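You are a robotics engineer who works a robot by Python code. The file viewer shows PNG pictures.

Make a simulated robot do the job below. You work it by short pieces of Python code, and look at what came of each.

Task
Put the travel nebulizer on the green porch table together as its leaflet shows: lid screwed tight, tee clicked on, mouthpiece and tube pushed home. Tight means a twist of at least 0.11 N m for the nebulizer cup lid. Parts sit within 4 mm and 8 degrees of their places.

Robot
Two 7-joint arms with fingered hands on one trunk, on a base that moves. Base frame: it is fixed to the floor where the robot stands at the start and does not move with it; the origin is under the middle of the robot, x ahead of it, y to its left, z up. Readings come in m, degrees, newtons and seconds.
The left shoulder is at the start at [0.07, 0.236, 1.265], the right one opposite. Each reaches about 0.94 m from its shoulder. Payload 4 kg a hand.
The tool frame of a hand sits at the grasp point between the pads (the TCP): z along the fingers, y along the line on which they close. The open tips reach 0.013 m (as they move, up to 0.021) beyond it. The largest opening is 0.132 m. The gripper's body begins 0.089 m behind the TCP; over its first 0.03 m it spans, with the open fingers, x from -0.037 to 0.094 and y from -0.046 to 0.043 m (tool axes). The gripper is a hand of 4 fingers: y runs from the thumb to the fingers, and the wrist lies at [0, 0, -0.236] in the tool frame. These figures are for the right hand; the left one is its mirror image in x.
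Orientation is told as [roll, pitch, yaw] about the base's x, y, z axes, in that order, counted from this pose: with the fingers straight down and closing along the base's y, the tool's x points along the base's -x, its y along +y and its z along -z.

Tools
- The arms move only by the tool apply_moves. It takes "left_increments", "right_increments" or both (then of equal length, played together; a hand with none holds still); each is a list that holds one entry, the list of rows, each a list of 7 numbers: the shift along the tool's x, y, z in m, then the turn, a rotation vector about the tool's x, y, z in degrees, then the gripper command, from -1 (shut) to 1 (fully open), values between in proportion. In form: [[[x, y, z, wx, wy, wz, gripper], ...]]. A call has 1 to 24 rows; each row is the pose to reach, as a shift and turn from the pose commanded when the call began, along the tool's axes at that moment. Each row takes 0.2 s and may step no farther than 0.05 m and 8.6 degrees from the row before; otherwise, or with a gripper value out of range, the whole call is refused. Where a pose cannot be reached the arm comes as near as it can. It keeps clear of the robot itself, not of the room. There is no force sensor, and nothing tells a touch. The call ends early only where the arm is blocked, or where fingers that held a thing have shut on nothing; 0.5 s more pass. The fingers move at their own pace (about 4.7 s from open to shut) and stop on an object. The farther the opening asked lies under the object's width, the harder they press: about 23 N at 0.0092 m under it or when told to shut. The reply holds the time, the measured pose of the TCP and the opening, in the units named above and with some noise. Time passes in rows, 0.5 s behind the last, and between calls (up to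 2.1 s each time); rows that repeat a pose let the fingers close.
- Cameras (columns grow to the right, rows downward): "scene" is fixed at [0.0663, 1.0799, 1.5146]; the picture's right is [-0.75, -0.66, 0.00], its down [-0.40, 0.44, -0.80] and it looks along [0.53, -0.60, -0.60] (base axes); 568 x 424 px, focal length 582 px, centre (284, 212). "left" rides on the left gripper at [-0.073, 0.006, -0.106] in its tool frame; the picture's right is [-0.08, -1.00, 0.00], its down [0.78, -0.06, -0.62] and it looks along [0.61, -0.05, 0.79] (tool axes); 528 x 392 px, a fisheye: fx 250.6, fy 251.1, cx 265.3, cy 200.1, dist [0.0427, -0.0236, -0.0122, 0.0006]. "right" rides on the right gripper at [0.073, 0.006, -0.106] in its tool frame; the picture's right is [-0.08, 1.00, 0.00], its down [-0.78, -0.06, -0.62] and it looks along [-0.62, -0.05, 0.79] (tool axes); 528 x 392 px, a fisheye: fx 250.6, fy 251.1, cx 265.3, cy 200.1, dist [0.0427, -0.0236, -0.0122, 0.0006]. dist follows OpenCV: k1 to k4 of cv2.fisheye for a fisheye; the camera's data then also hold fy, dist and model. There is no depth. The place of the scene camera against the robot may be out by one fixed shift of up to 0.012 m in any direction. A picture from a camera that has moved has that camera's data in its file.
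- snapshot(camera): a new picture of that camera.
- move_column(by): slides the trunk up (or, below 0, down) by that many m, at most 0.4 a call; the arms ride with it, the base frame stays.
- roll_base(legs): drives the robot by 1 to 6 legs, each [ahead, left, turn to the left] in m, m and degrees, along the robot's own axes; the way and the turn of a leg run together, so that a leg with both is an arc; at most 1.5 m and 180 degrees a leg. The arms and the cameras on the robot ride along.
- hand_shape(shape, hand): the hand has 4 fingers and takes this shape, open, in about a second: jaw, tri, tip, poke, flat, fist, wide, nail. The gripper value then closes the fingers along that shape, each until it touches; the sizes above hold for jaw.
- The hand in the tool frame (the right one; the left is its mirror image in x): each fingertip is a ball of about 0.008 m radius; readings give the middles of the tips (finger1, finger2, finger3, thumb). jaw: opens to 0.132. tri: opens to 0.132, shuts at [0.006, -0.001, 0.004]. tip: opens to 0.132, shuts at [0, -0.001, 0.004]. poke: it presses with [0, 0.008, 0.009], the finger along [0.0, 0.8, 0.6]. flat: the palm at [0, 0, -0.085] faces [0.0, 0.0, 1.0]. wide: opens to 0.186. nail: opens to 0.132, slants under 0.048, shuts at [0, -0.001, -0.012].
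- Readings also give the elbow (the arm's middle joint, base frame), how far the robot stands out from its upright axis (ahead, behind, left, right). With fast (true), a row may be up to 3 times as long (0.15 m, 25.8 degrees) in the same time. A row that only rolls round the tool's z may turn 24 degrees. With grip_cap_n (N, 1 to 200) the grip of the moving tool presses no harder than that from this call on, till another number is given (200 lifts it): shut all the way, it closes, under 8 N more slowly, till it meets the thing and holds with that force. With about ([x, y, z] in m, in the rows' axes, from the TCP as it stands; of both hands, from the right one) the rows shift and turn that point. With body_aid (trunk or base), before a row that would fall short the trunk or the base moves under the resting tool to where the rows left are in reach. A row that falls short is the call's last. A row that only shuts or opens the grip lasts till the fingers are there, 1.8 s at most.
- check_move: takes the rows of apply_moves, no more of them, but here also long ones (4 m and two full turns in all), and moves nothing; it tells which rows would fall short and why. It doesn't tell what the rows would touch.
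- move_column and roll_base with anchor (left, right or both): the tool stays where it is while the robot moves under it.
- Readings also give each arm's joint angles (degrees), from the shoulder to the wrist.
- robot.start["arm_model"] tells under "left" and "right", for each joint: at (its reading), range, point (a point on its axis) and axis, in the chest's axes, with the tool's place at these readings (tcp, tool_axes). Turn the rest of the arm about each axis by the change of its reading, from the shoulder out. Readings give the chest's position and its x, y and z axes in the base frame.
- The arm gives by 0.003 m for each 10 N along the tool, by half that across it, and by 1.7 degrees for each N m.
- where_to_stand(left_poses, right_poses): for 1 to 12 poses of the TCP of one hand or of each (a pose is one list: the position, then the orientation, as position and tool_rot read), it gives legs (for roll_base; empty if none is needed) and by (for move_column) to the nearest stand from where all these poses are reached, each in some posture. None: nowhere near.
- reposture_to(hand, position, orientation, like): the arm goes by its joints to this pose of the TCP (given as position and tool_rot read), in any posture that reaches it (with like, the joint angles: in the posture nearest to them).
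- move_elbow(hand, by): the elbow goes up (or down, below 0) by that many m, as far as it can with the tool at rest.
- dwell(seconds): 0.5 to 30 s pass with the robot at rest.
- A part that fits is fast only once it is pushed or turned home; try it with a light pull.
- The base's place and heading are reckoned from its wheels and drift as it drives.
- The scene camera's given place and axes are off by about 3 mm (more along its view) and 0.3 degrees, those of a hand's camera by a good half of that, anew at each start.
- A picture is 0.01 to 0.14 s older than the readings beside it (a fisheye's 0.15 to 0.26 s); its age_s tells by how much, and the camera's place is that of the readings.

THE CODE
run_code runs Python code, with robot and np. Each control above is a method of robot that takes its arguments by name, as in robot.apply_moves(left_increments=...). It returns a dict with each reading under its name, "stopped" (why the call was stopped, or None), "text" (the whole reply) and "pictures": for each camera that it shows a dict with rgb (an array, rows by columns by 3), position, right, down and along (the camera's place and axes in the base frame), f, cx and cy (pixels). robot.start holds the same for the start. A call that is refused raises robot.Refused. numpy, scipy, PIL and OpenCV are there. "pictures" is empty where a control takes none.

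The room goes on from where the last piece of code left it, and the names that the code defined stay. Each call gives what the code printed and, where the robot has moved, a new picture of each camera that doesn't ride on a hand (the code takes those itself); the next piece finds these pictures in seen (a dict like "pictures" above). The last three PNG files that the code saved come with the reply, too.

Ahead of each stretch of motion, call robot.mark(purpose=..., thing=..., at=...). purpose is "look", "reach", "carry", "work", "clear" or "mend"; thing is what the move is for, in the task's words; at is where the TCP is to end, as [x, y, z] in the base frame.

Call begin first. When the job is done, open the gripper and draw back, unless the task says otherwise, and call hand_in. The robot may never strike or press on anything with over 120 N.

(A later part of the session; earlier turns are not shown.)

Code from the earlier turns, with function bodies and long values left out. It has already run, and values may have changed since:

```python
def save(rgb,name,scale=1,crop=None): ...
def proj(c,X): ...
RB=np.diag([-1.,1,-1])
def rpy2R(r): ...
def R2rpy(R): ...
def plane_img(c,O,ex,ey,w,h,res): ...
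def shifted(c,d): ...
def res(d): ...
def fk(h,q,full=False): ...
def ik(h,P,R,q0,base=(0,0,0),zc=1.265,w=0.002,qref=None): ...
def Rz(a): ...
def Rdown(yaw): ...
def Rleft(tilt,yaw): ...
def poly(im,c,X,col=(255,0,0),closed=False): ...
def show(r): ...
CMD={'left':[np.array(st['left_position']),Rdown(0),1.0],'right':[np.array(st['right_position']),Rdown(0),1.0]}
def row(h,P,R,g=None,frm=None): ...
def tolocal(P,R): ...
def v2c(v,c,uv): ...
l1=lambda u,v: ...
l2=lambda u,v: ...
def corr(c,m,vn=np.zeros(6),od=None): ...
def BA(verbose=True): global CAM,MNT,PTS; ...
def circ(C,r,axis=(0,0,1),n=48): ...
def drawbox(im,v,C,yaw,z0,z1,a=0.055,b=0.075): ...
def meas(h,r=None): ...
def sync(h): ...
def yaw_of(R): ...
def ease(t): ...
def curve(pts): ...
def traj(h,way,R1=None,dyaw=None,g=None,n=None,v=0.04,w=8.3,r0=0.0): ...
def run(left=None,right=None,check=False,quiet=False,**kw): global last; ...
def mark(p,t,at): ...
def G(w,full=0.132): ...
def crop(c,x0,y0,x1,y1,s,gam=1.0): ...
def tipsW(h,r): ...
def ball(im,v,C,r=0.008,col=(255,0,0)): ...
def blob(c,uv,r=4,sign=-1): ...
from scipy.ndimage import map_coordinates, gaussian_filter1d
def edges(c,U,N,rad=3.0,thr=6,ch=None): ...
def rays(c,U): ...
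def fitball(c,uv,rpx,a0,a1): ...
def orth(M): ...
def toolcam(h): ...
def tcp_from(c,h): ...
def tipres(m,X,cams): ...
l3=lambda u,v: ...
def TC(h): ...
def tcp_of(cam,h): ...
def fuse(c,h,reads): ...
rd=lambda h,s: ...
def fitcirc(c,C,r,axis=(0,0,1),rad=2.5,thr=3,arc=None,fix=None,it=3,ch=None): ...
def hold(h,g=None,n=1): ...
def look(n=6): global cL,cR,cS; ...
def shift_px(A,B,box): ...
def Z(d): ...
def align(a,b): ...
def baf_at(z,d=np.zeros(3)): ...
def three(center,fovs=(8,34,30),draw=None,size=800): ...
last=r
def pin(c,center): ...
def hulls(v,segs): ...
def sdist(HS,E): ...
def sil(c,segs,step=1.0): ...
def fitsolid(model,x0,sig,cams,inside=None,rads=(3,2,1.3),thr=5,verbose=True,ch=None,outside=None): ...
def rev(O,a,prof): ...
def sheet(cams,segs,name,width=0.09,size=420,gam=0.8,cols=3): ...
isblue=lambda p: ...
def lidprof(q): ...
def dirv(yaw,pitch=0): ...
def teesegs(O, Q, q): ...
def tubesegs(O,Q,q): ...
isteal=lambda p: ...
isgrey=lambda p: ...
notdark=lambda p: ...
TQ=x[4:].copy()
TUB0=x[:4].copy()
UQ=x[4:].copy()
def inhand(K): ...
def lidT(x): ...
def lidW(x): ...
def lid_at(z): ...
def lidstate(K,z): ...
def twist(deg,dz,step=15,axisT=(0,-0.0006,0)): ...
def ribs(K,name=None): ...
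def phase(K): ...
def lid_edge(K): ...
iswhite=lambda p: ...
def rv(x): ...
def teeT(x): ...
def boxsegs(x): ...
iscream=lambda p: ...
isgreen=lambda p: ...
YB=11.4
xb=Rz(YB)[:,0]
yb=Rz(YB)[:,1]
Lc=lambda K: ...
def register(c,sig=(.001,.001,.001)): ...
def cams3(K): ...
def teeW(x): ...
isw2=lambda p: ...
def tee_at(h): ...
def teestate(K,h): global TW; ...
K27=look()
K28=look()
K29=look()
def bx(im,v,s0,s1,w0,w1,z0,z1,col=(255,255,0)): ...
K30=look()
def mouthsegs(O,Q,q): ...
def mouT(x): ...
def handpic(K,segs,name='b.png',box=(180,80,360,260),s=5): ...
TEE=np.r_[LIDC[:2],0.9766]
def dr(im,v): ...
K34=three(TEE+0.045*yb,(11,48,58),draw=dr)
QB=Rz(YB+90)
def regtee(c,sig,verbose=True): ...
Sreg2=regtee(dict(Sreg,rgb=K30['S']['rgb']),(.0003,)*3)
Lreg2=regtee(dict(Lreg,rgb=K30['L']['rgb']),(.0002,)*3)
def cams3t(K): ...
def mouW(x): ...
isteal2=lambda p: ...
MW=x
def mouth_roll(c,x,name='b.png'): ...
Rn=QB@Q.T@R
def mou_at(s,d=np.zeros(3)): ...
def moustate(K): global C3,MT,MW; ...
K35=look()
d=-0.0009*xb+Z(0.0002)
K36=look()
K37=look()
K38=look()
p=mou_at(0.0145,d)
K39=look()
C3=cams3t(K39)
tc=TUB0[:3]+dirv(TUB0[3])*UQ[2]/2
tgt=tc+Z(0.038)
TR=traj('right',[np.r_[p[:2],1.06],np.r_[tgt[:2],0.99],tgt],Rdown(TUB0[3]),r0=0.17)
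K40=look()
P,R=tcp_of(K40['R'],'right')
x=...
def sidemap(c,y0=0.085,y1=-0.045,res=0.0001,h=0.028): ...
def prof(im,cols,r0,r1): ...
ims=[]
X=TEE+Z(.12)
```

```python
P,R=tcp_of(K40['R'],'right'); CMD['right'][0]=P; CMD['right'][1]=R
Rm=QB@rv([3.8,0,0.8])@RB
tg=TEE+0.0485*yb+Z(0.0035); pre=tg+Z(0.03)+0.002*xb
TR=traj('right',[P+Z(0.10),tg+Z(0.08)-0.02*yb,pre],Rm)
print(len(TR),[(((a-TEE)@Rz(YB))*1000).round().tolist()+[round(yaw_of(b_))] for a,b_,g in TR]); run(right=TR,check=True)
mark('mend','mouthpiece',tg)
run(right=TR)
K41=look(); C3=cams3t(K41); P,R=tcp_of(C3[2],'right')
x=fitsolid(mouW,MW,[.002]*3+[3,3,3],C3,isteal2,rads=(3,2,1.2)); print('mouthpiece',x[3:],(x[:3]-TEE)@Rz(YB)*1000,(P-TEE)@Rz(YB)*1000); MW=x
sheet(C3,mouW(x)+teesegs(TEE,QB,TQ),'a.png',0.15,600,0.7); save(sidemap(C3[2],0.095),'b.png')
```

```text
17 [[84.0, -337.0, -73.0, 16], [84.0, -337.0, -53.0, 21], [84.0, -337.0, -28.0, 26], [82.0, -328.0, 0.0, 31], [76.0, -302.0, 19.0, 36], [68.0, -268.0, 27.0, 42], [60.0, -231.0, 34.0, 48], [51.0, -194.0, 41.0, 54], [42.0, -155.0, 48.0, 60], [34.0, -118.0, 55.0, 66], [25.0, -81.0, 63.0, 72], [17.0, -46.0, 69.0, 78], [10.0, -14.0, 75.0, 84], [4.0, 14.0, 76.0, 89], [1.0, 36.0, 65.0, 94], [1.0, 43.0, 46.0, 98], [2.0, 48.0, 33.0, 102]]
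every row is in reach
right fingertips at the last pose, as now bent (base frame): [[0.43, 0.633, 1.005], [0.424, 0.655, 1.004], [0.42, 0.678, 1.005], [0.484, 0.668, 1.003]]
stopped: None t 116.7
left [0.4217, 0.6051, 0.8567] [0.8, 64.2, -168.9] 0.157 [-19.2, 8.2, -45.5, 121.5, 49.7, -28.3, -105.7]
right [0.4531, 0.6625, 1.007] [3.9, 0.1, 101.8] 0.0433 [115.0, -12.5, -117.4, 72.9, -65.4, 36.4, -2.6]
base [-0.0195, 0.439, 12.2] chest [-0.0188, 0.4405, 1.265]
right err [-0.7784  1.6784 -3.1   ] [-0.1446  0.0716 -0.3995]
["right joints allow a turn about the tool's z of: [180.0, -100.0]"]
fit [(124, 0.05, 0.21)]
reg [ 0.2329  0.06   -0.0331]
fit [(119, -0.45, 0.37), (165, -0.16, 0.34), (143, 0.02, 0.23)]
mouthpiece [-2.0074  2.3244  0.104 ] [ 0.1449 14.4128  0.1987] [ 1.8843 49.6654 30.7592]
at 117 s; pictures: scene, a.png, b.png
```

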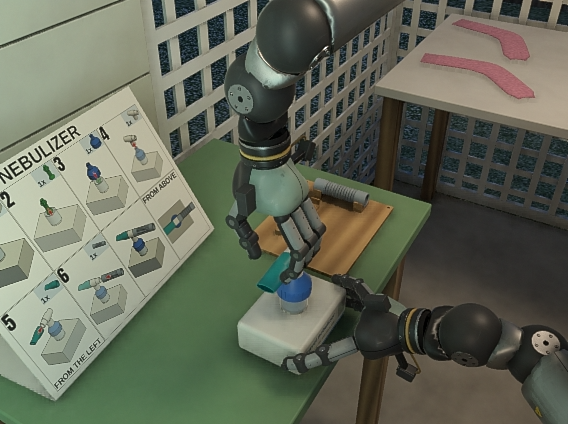

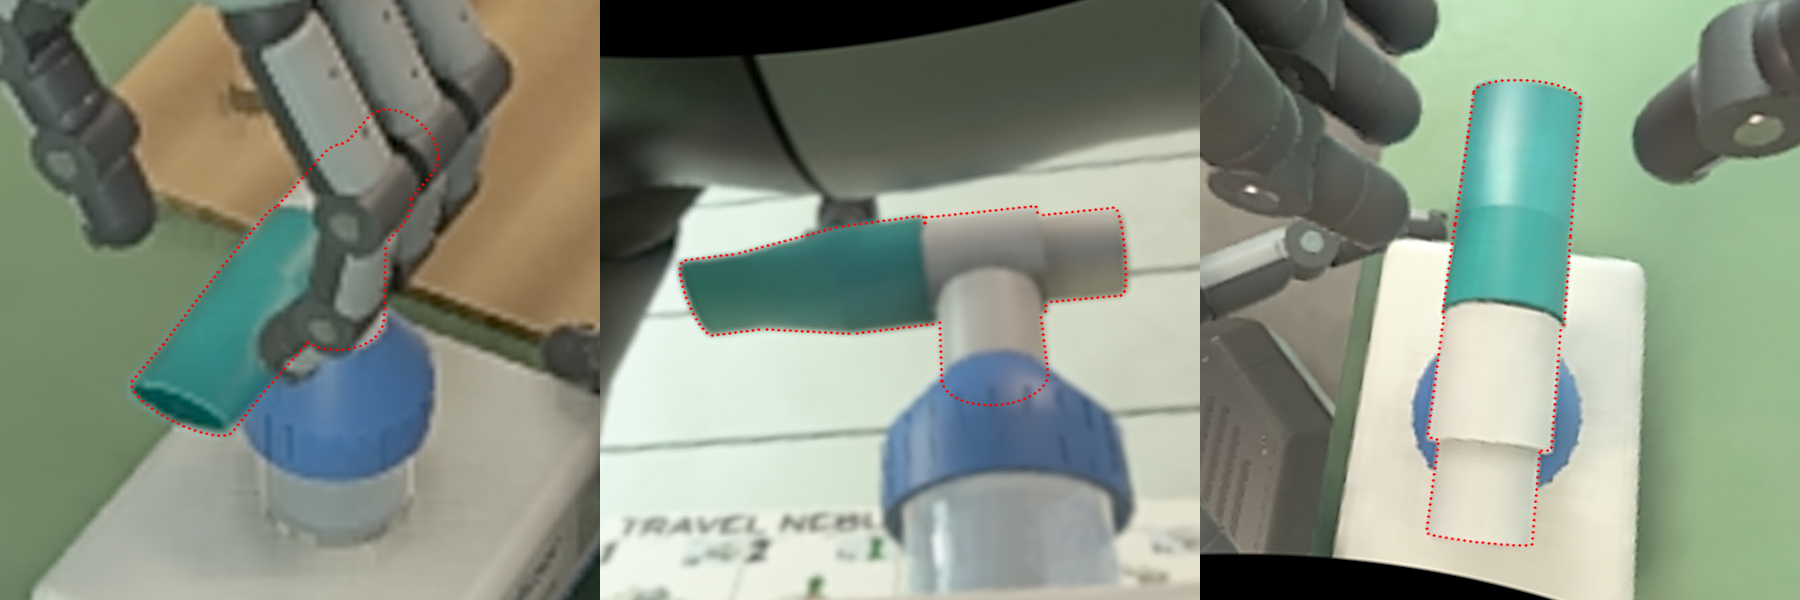

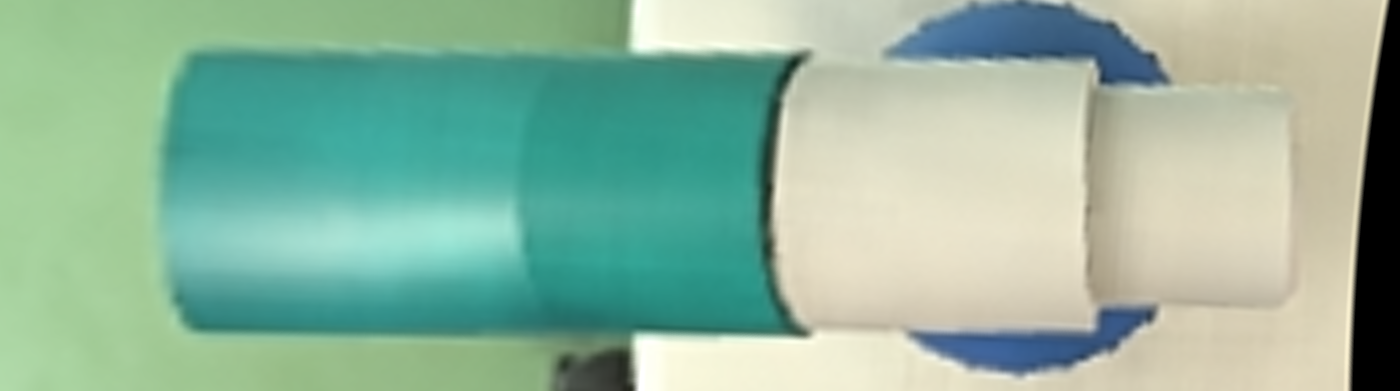

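```python
CMD['right'][0]=P; CMD['right'][1]=R
tg=TEE+0.0485*yb+Z(0.003)
TR=traj('right',[tg],Rm,v=0.012,g=G(0.038)); run(right=TR,quiet=True)
K42=look(); moustate(K42)
run(right=hold('right',-1),quiet=True,grip_cap_n=200)
K43=look(); moustate(K43); print(last['right_fingertips'])
P,R,g=CMD['right']; mark('work','mouthpiece',P+0.002*yb)
run(right=[(P+0.001*yb,R,-1),(P+0.002*yb,R,-1)],quiet=True)
K44=look(); moustate(K44)
def joint(Ks,y0=0.095,y1=-0.045):
    save(np.vstack([sidemap(regtee(K['R'],(.001,.001,.0003),False),y0,y1) for K in Ks]),'b.png')
    save(255*(np.vstack([sidemap(dict(Lreg2,rgb=K['L']['rgb']),y0,y1) for K in Ks])/255)**.7,'c.png')
joint([K42,K43,K44])
print('palm',shift_px(K43['S'],K44['S'],(240,185,305,240)),'wrist',shift_px(K43['S'],K44['S'],(228,95,290,160)))
```

```text
fit [(117, 0.0, 0.13)]
reg [0.1491 0.3249 0.0516]
in hand [0.034  0.0005 0.0044 0.2731 2.1348 1.4793]
fit [(115, -0.19, 0.4), (138, -0.08, 0.43), (129, 0.13, 0.19)]
[-0.6015  2.2694  0.0326] socket [ 0.0223 13.8832  0.0687] arm gives [ 0.0674 -0.1374  0.7918]
box in left (array([-1.52, -0.44]), 0.984) lid in left (array([-1.18, -0.04]), 0.974) leaflet in left (array([-0.79, -0.17]), 0.988)
fit [(121, 0.05, 0.16)]
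reg [ 0.1967  0.3063 -0.0816]
in hand [0.034  0.0007 0.0037 0.2833 1.8429 0.5409]
fit [(102, -0.29, 0.58), (110, -0.03, 0.41), (118, 0.04, 0.23)]
[-0.382   1.8883  0.8234] socket [ 0.0261 14.1695  0.3255] arm gives [ 0.2916 -0.2768  0.7263]
box in left (array([-0.9 , -0.35]), 0.985) lid in left (array([-0.74,  0.09]), 0.972) leaflet in left (array([-0.59,  0.06]), 0.996)
[[0.023, 0.0203, 0.005], [0.0001, 0.0202, 0.0055], [-0.0235, 0.0204, 0.0049], [-0.0008, -0.0206, 0.0032]]
fit [(118, 0.01, 0.13)]
reg [ 0.7114 -0.3032 -0.9047]
in hand [0.0338 0.0007 0.0037 0.2977 2.1775 0.5482]
fit [(97, -0.17, 0.48), (125, -0.11, 0.36), (120, -0.05, 0.22)]
[-0.7775  2.012   0.8661] socket [ 0.1748 15.3038  0.1855] arm gives [ 0.4307 -0.3399 -0.2774]
box in left (array([-0.56, -0.47]), 0.984) lid in left (array([-0.47, -0.11]), 0.97) leaflet in left (array([-0.28, -0.01]), 0.997)
reg [0.1491 0.3249 0.0516]
reg [ 0.1967  0.3063 -0.0816]
reg [ 0.7114 -0.3032 -0.9047]
palm (array([-0.84,  0.7 ]), 0.993) wrist (array([-0.89,  0.74]), 0.981)
at 120 s; pictures: scene, a.png, b.png, c.png
```

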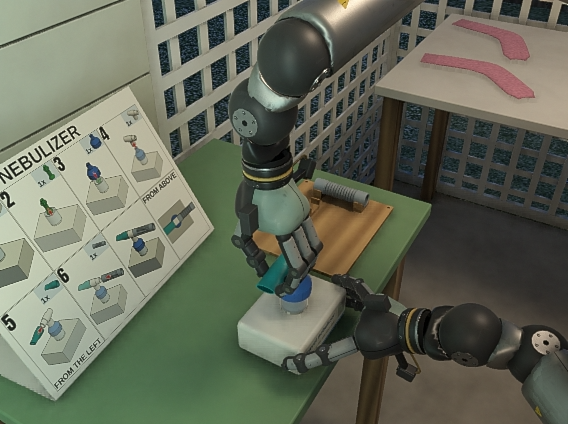

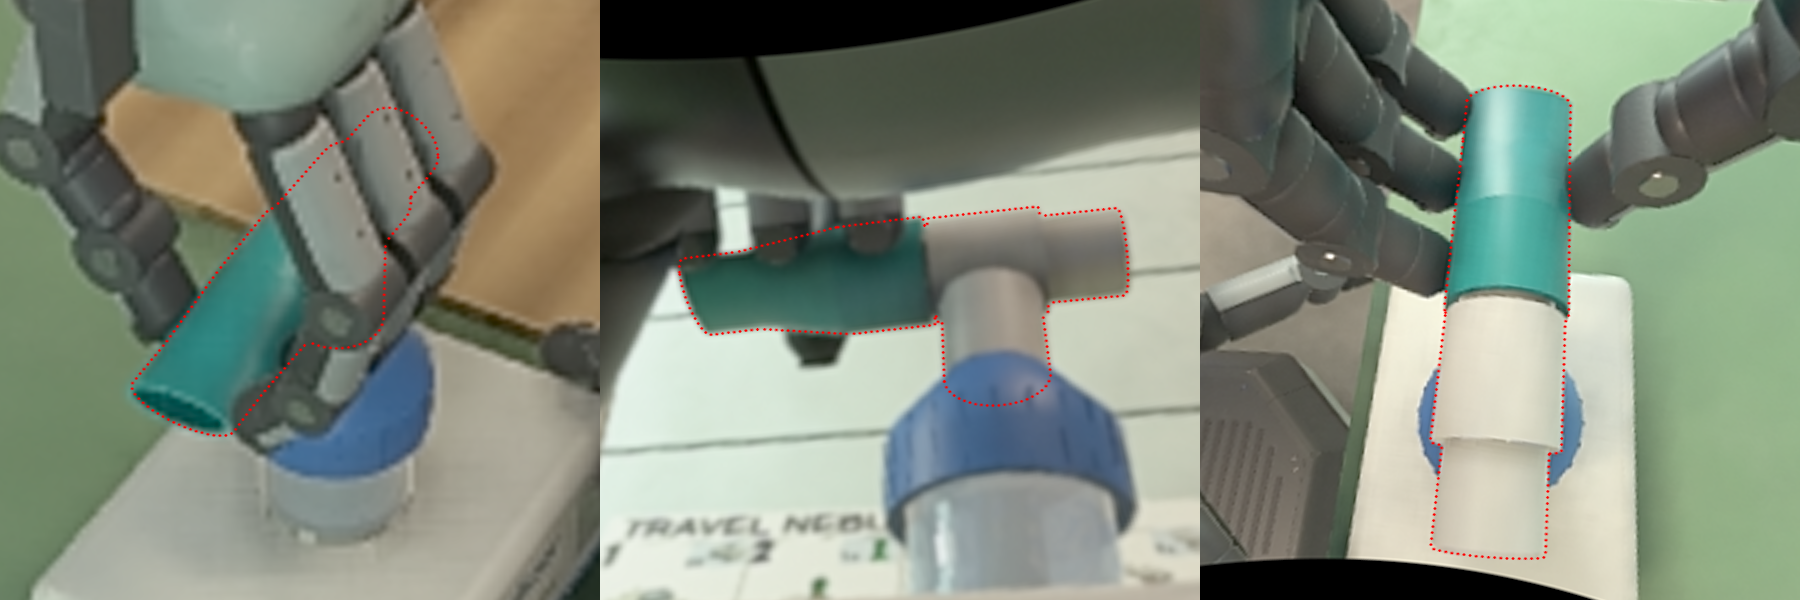

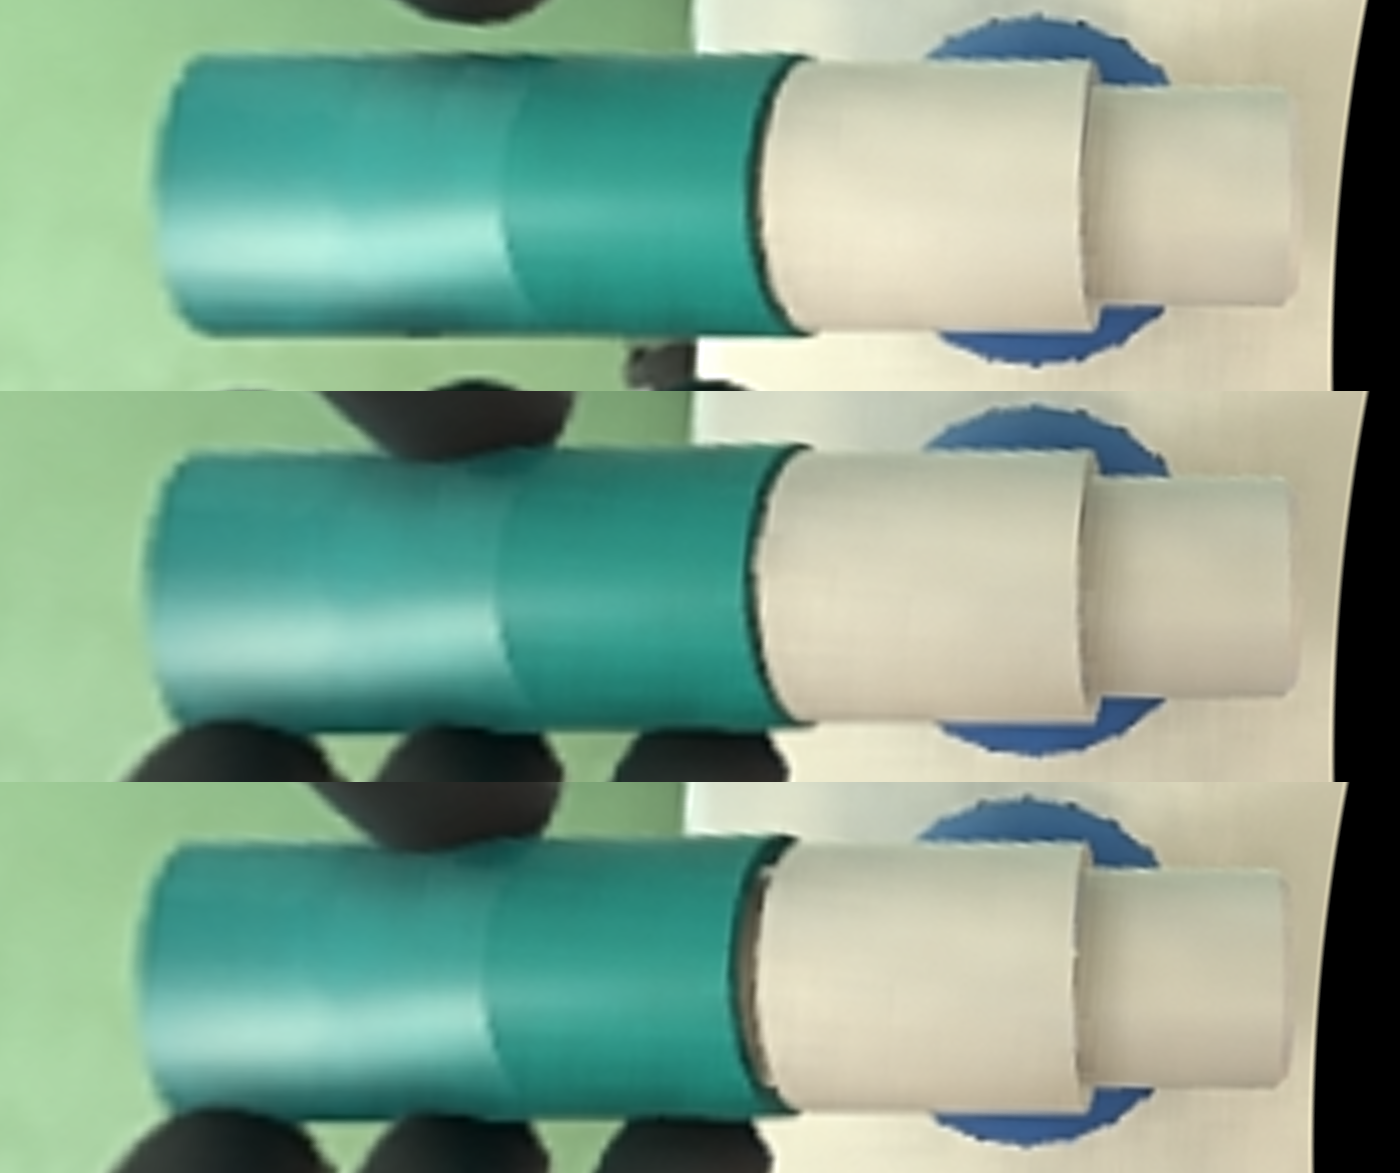

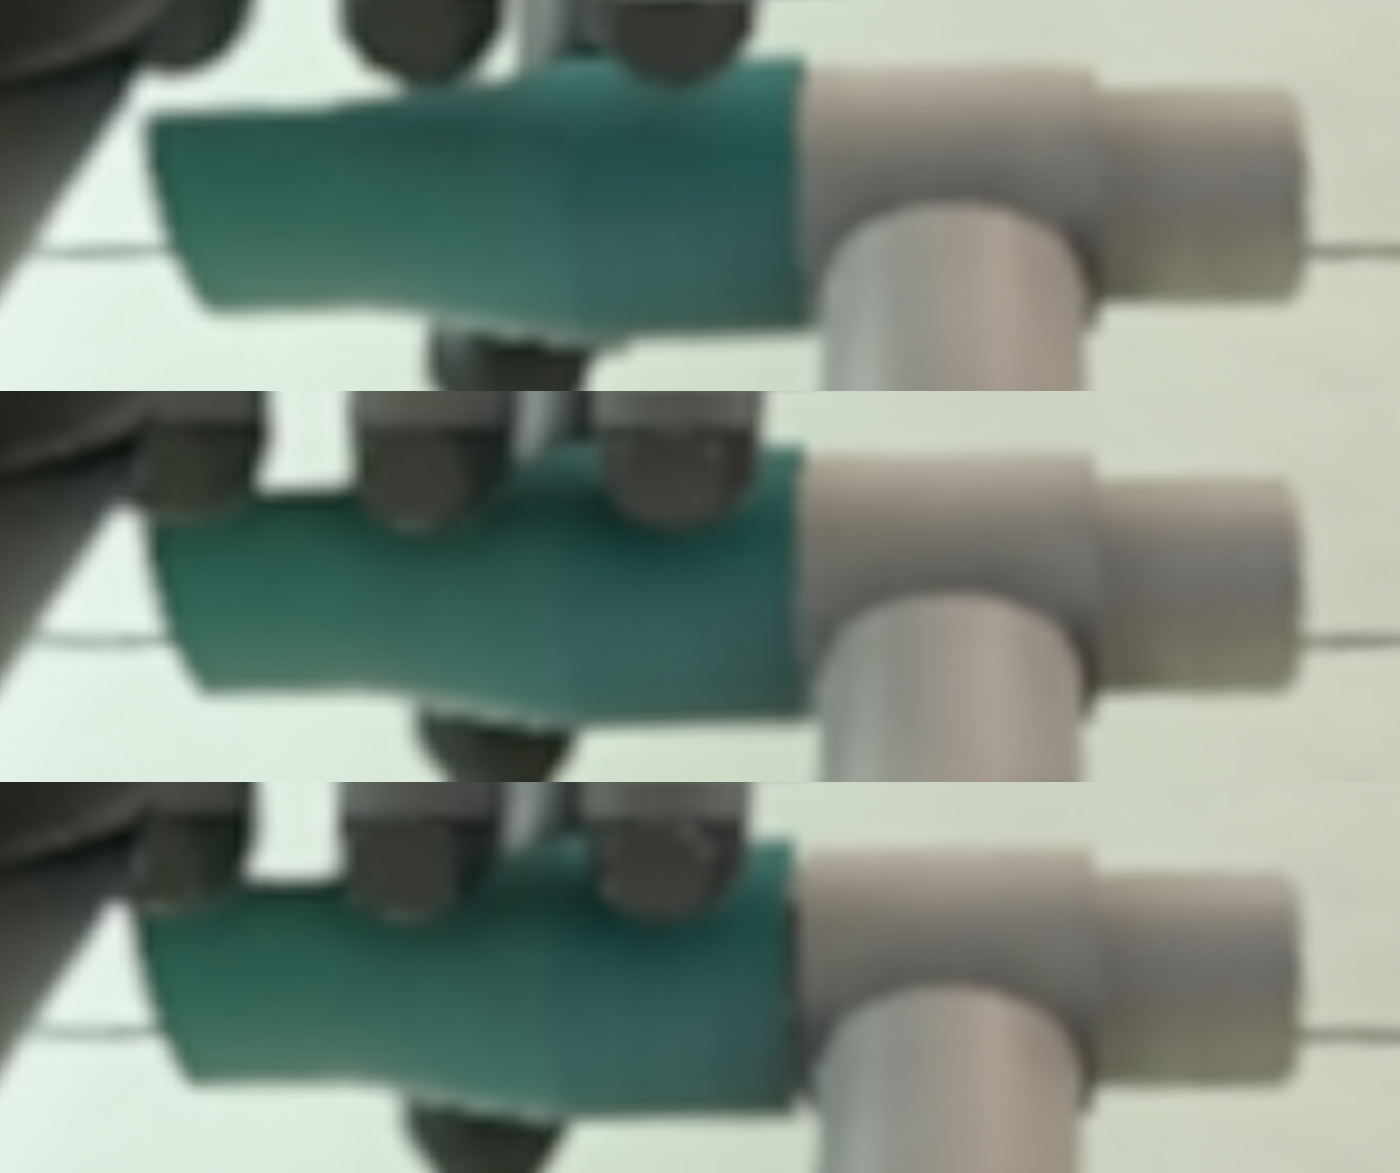

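```python
P,R=tcp_of(C3[2],'right'); Pc,Rc,_=CMD['right']
MW[3]=0.8; Q=QB@rv(MW[3:6]); sockT=R.T@(MW[:3]-P); print(sockT)
Rn=QB@Q.T@Rc
s_now=(Pc+Rc@sockT-TEE)@Rz(YB); print(s_now)
d=(s_now[0]-0.0002)*xb+Z(s_now[2]-0.0002)
mark('mend','mouthpiece',mou_at(0.038,d))
run(right=traj('right',[mou_at(0.022,d)],Rn,n=3),quiet=True)
K45=look(); moustate(K45)
run(right=traj('right',[mou_at(0.039,d)],Rn,n=4),quiet=True)
K46=look(); moustate(K46)
joint([K45,K46],0.11,-0.04)
```

```text
[0.0348 0.0007 0.0025]
[-0.0004  0.0156  0.0005]
fit [(109, 0.01, 0.15)]
reg [-0.5638  0.8357 -0.2493]
in hand [0.034  0.0006 0.0039 0.3098 1.8736 0.447 ]
fit [(98, -0.13, 0.42), (92, -0.12, 0.47), (132, 0.0, 0.24)]
[ 1.2613 -0.4865 -0.0988] socket [-0.0113 22.0779 -0.2564] arm gives [ 0.3761 -0.1952  0.4413]
box in left (array([-0.69, -0.5 ]), 0.984) lid in left (array([-0.5 , -0.13]), 0.972) leaflet in left (array([-0.25, -0.05]), 0.996)
fit [(113, -0.04, 0.19)]
reg [0.8392 0.5813 0.3706]
in hand [0.0339 0.0007 0.0031 0.329  3.7501 0.4562]
fit [(99, -0.51, 0.52), (91, -0.21, 0.37), (130, -0.0, 0.22)]
[-0.4331  1.9915  0.2589] socket [ 0.1778 39.2117  0.8761] arm gives [ 0.5448 -0.1783  0.2525]
box in left (array([-0.64, -0.52]), 0.983) lid in left (array([-0.53, -0.16]), 0.971) leaflet in left (array([-0.29, -0.08]), 0.994)
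reg [-0.5638  0.8357 -0.2493]
reg [0.8392 0.5813 0.3706]
at 123 s; pictures: scene, a.png, b.png, c.png
```

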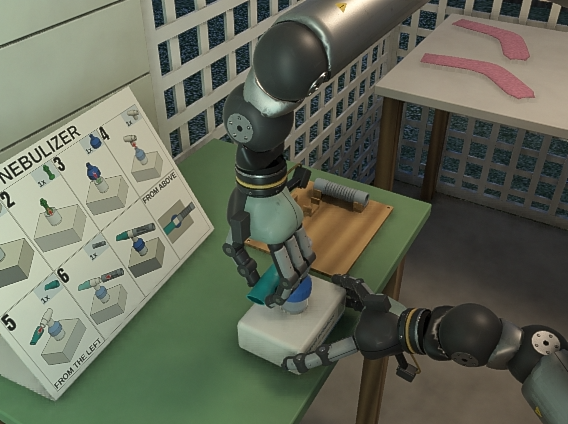

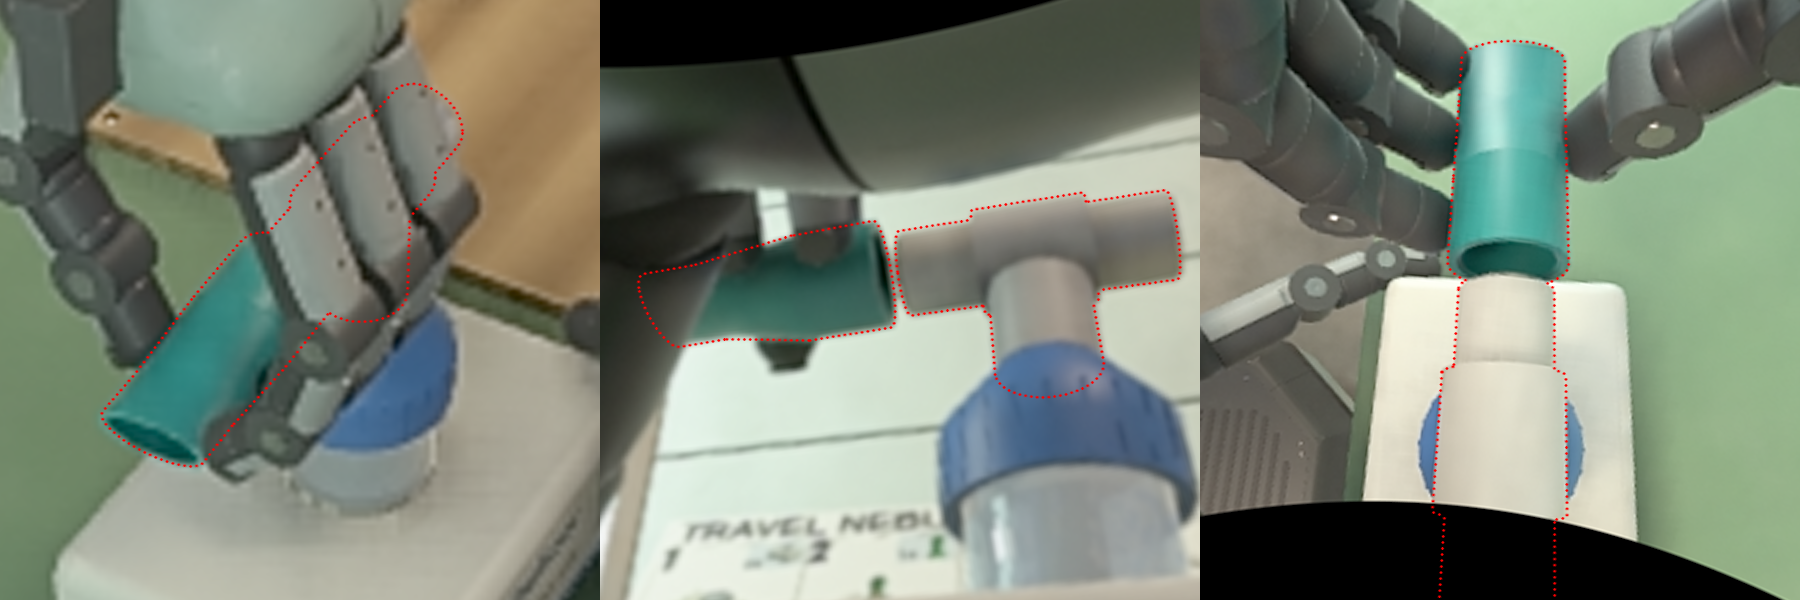

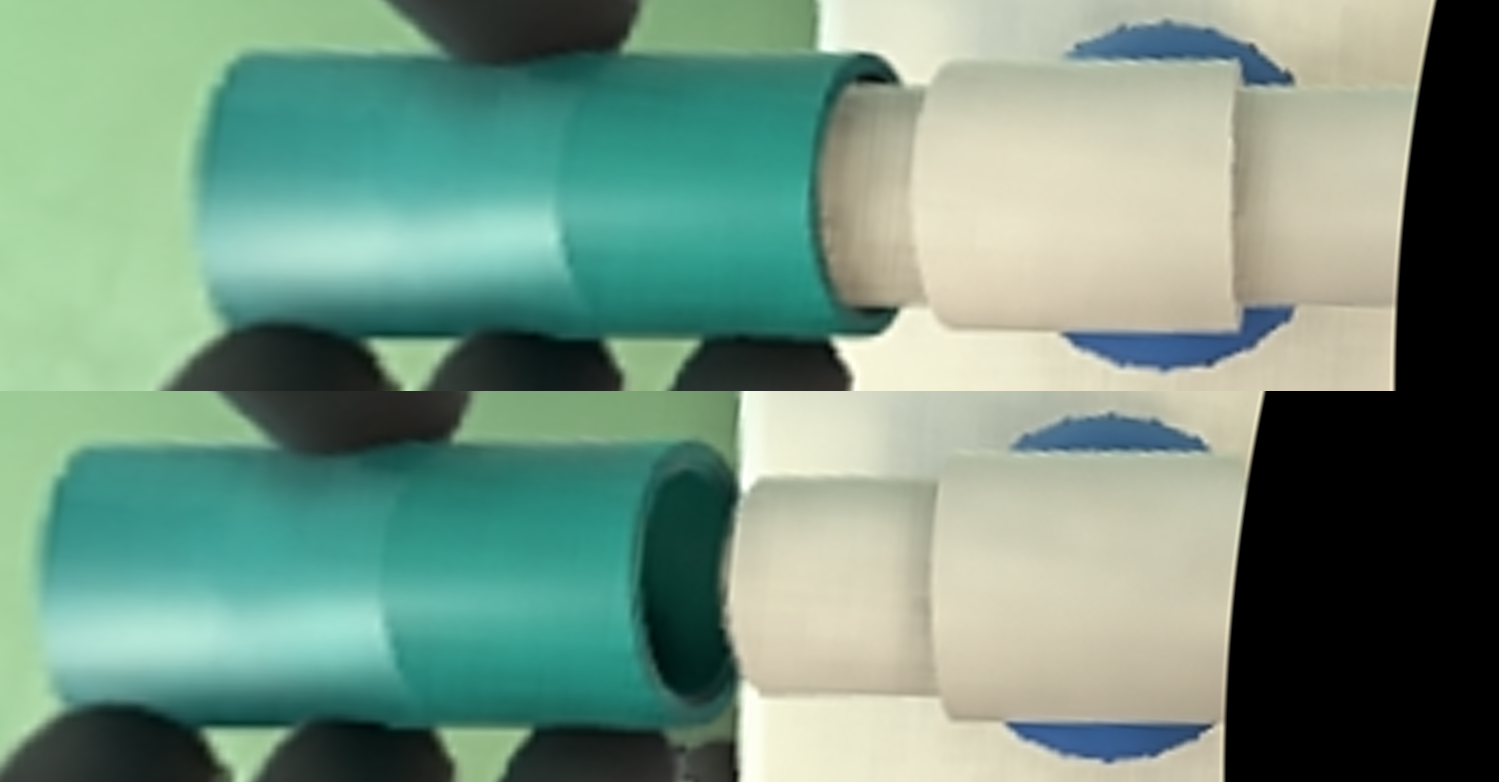

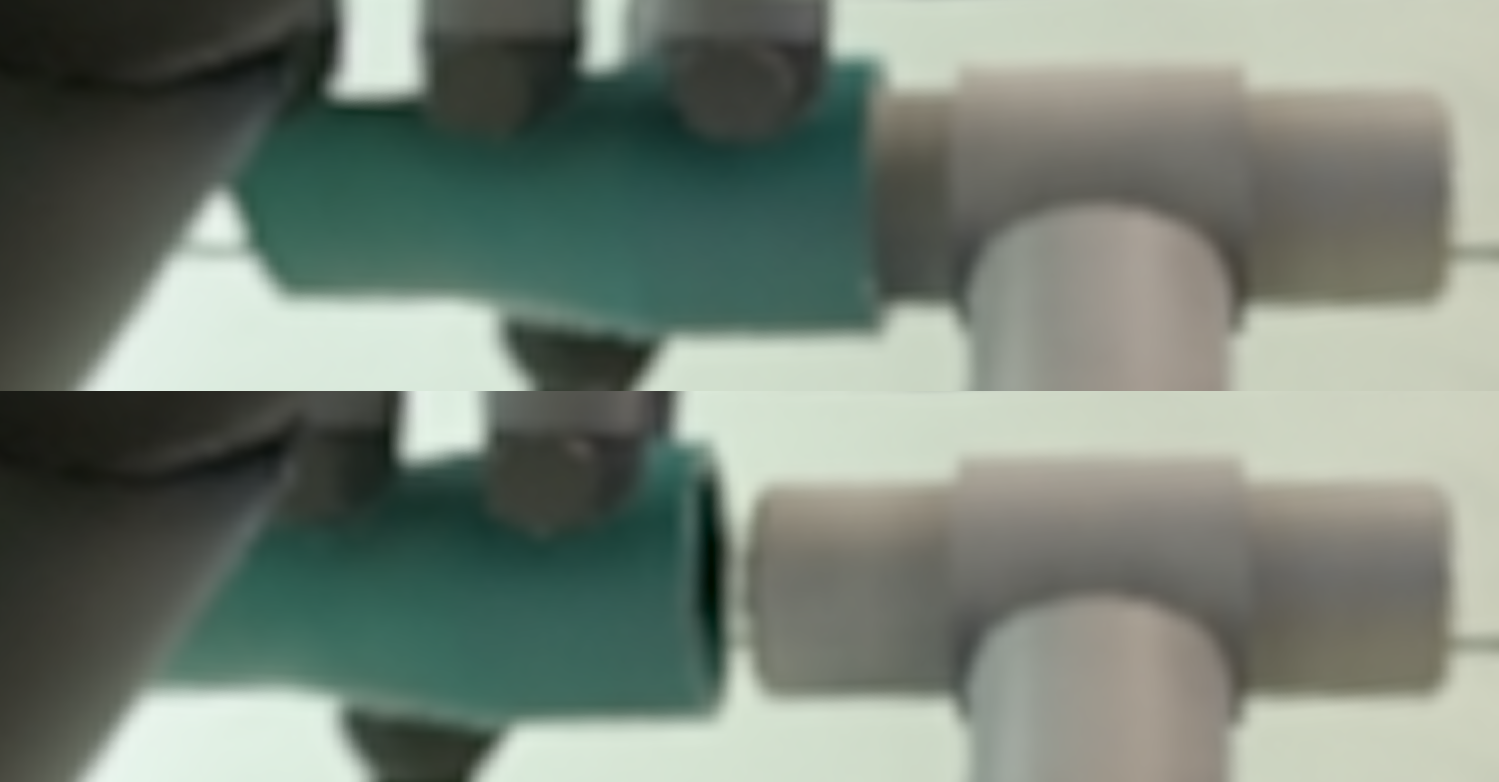

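```python
P,R=tcp_of(C3[2],'right'); CMD['right'][0]=P; CMD['right'][1]=R
MW[3]=0.3; MW[4]=1.7; Q=QB@rv(MW[3:6]); sockT=R.T@(MW[:3]-P); Rn=QB@Q.T@R; d=Z(0.0001)
mark('work','mouthpiece',mou_at(0.0135,d))
run(right=[(mou_at(s,d),Rn,-1) for s in(0.0375,0.035,0.032,0.028,0.024,0.020,0.017,0.0145)],quiet=True)
K47=look(); moustate(K47)
if (MW[:3]-TEE)@yb<0.0165:
    run(right=[(mou_at(s,d),Rn,-1) for s in(0.013,0.0115,0.010)],quiet=True)
    K48=look(); moustate(K48); print(last['stopped'],last['right_tool_rot'],last['left_position'],last['left_tool_rot'])
    print('box in scene',shift_px(K47['S'],K48['S'],(236,322,280,360)),shift_px(K47['S'],K48['S'],(312,275,335,300)))
    joint([K47,K48])
```

```text
fit [(127, 0.02, 0.19)]
reg [ 0.5473  0.9054 -0.2397]
in hand [0.0333 0.0005 0.0036 0.3543 3.7293 0.2927]
fit [(102, -0.62, 0.61), (121, -0.14, 0.35), (117, 0.05, 0.21)]
[-3.0034 -0.2804  0.2059] socket [ 0.0897 15.6219 -0.0233] arm gives [-0.1582  0.5978  0.7093]
box in left (array([-0.64, -0.5 ]), 0.984) lid in left (array([-0.49, -0.2 ]), 0.978) leaflet in left (array([-0.23, -0.07]), 0.996)
fit [(118, -0.02, 0.18)]
reg [-0.1839  0.2926  0.0929]
in hand [0.0334 0.0006 0.0031 0.3725 3.9151 0.4808]
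fit [(95, -0.21, 0.6), (101, -0.04, 0.41), (115, 0.07, 0.23)]
[-2.4111 -0.3037  0.1466] socket [-0.1435 13.3724 -0.2032] arm gives [-0.4396  2.9611  0.3351]
box in left (array([-0.7 , -0.54]), 0.985) lid in left (array([-0.54, -0.2 ]), 0.978) leaflet in left (array([-0.26, -0.05]), 0.997)
None [2.1, -3.8, 101.5] [0.4221, 0.6051, 0.8573] [0.7, 64.3, -168.9]
box in scene (array([-0.03,  0.01]), 1.0) (array([0.02, 0.01]), 1.0)
reg [ 0.5473  0.9054 -0.2397]
reg [-0.1839  0.2926  0.0929]
at 125 s; pictures: scene, a.png, b.png, c.png
```

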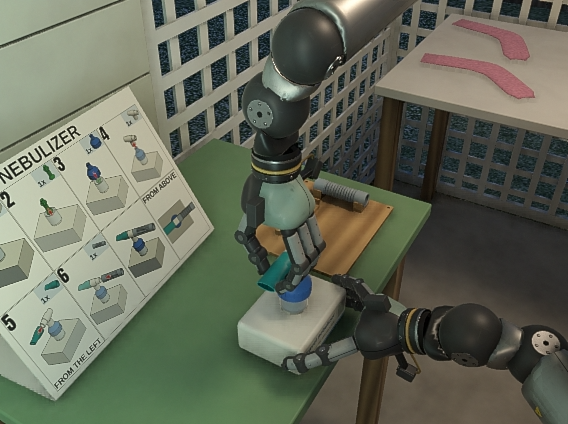

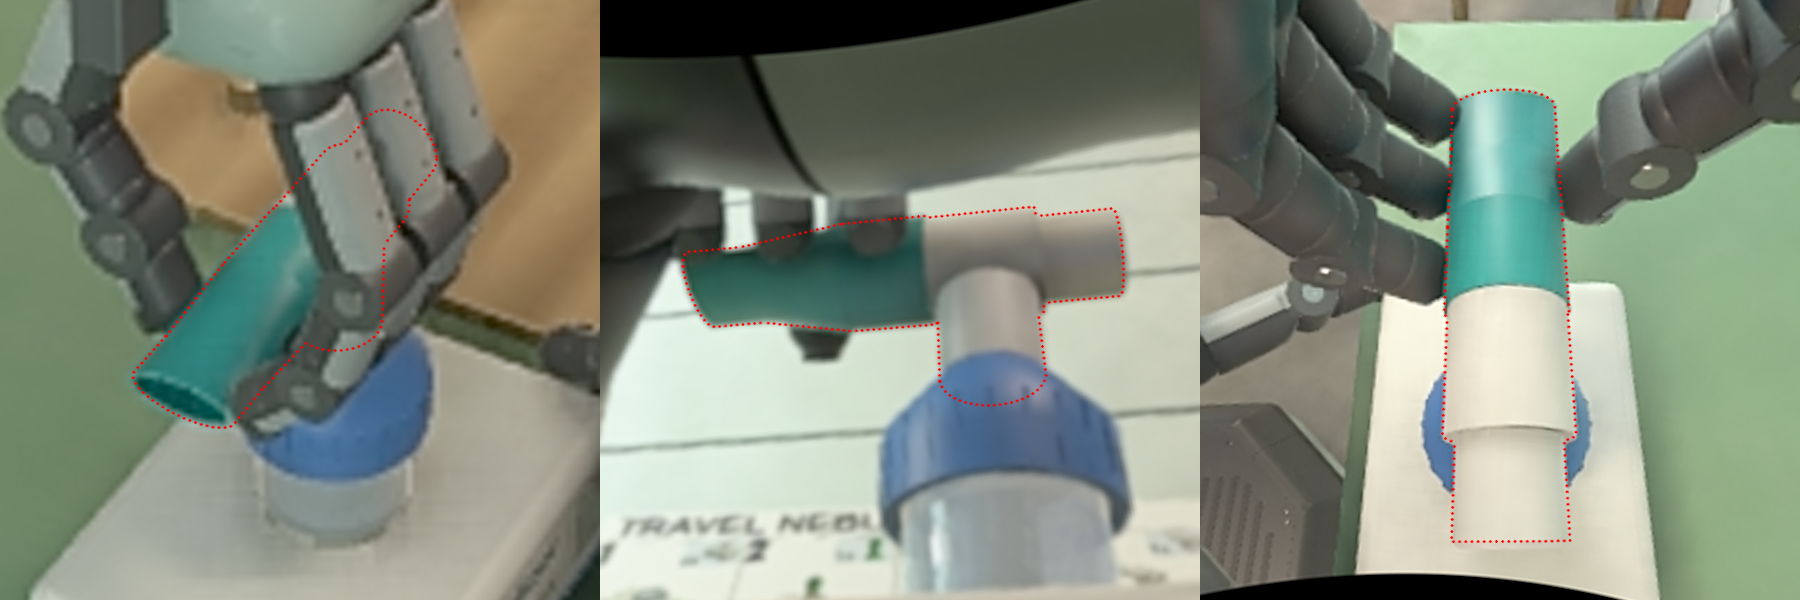

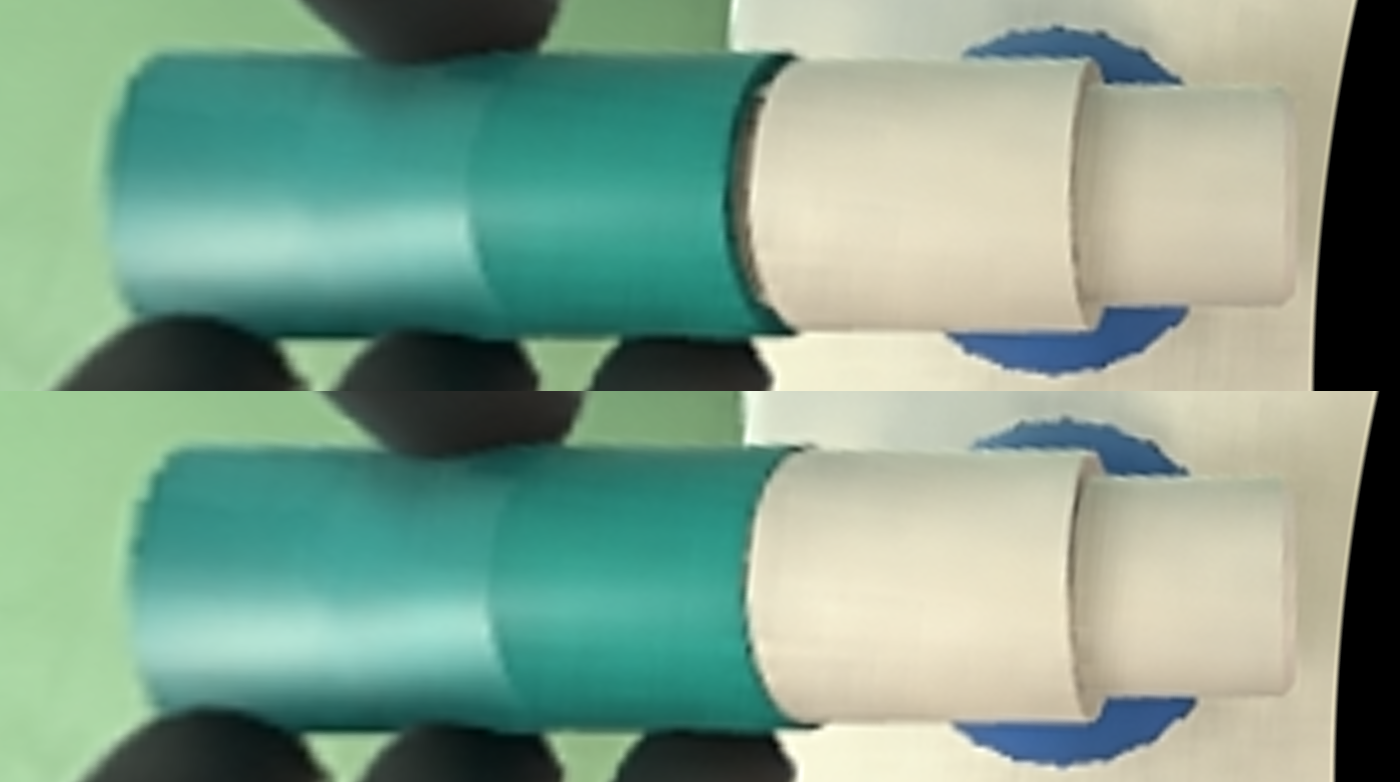

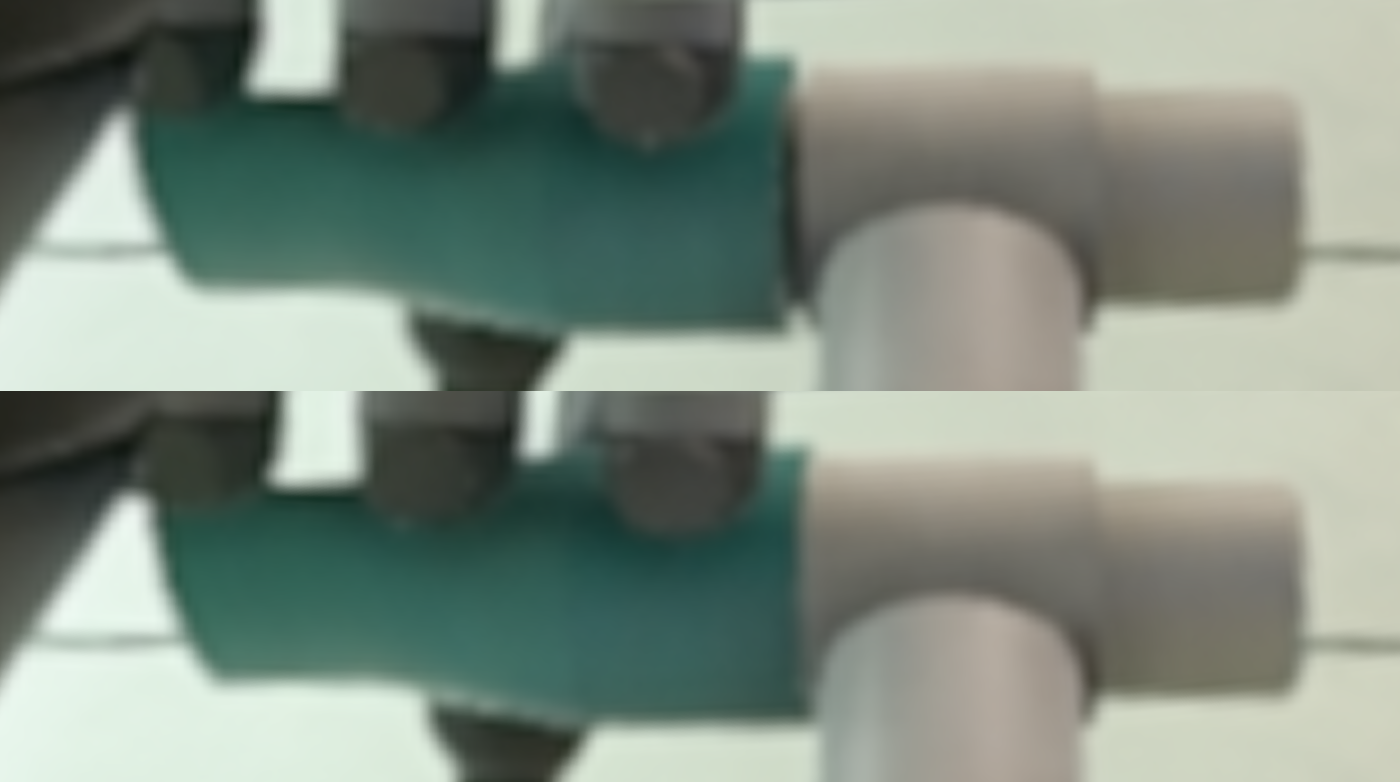

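```python
run(right=[(mou_at(s,d),Rn,-1) for s in(0.0092,0.0083)],quiet=True)
K49=look(); moustate(K49); print(last['stopped'],last['right_tool_rot'])
print('box in scene',shift_px(K47['S'],K49['S'],(236,322,280,360)))
run(right=[(mou_at(s,d),Rn,-1) for s in(0.0105,0.0122)],quiet=True)
K50=look(); moustate(K50); mouth_roll(C3[0],MW,'z.png')
joint([K49,K50]); sheet(C3,mouW(MW)+teesegs(TEE,QB,TQ),'a.png',0.15,600,0.7)
```

```text
fit [(115, -0.01, 0.19)]
reg [0.1206 0.413  0.063 ]
in hand [0.0333 0.0007 0.0031 0.3837 3.8721 0.5742]
fit [(94, -0.21, 0.52), (99, -0.04, 0.38), (116, 0.05, 0.24)]
[-2.1771 -0.4529 -0.109 ] socket [-0.1941 13.3162 -0.304 ] arm gives [-0.2599  4.4666  0.319 ]
box in left (array([-0.83, -0.56]), 0.985) lid in left (array([-0.62, -0.22]), 0.979) leaflet in left (array([-0.3 , -0.09]), 0.995)
None [2.1, -4.0, 101.5]
box in scene (array([-0.08, -0.05]), 0.999)
fit [(124, 0.04, 0.2)]
reg [-0.0198  0.1712 -0.3624]
in hand [0.0333 0.0005 0.0032 0.4008 4.0944 0.5008]
fit [(94, -0.24, 0.65), (99, -0.01, 0.42), (115, 0.05, 0.24)]
[-2.1354 -0.0581 -0.0251] socket [ 0.1201 13.4191 -0.2997] arm gives [-0.151   0.8515  0.1582]
box in left (array([-0.74, -0.56]), 0.984) lid in left (array([-0.58, -0.23]), 0.979) leaflet in left (array([-0.14, -0.05]), 0.997)
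[(np.float64(26.1), array([ 25., 118.]), 211, 226), (np.float64(26.0), array([ 27., 123.]), 212, 226), (np.float64(25.9), array([ 28., 126.]), 213, 226), (np.float64(25.9), array([ 30., 129.]), 213, 226)]
-6 29.3 [ 30. 134.]
-3 27.4 [ 31. 133.]
0 25.5 [ 31. 131.]
3 23.5 [ 31. 129.]
6 21.5 [ 32. 126.]
reg [0.1206 0.413  0.063 ]
reg [-0.0198  0.1712 -0.3624]
at 127 s; pictures: scene, b.png, c.png, a.png
```

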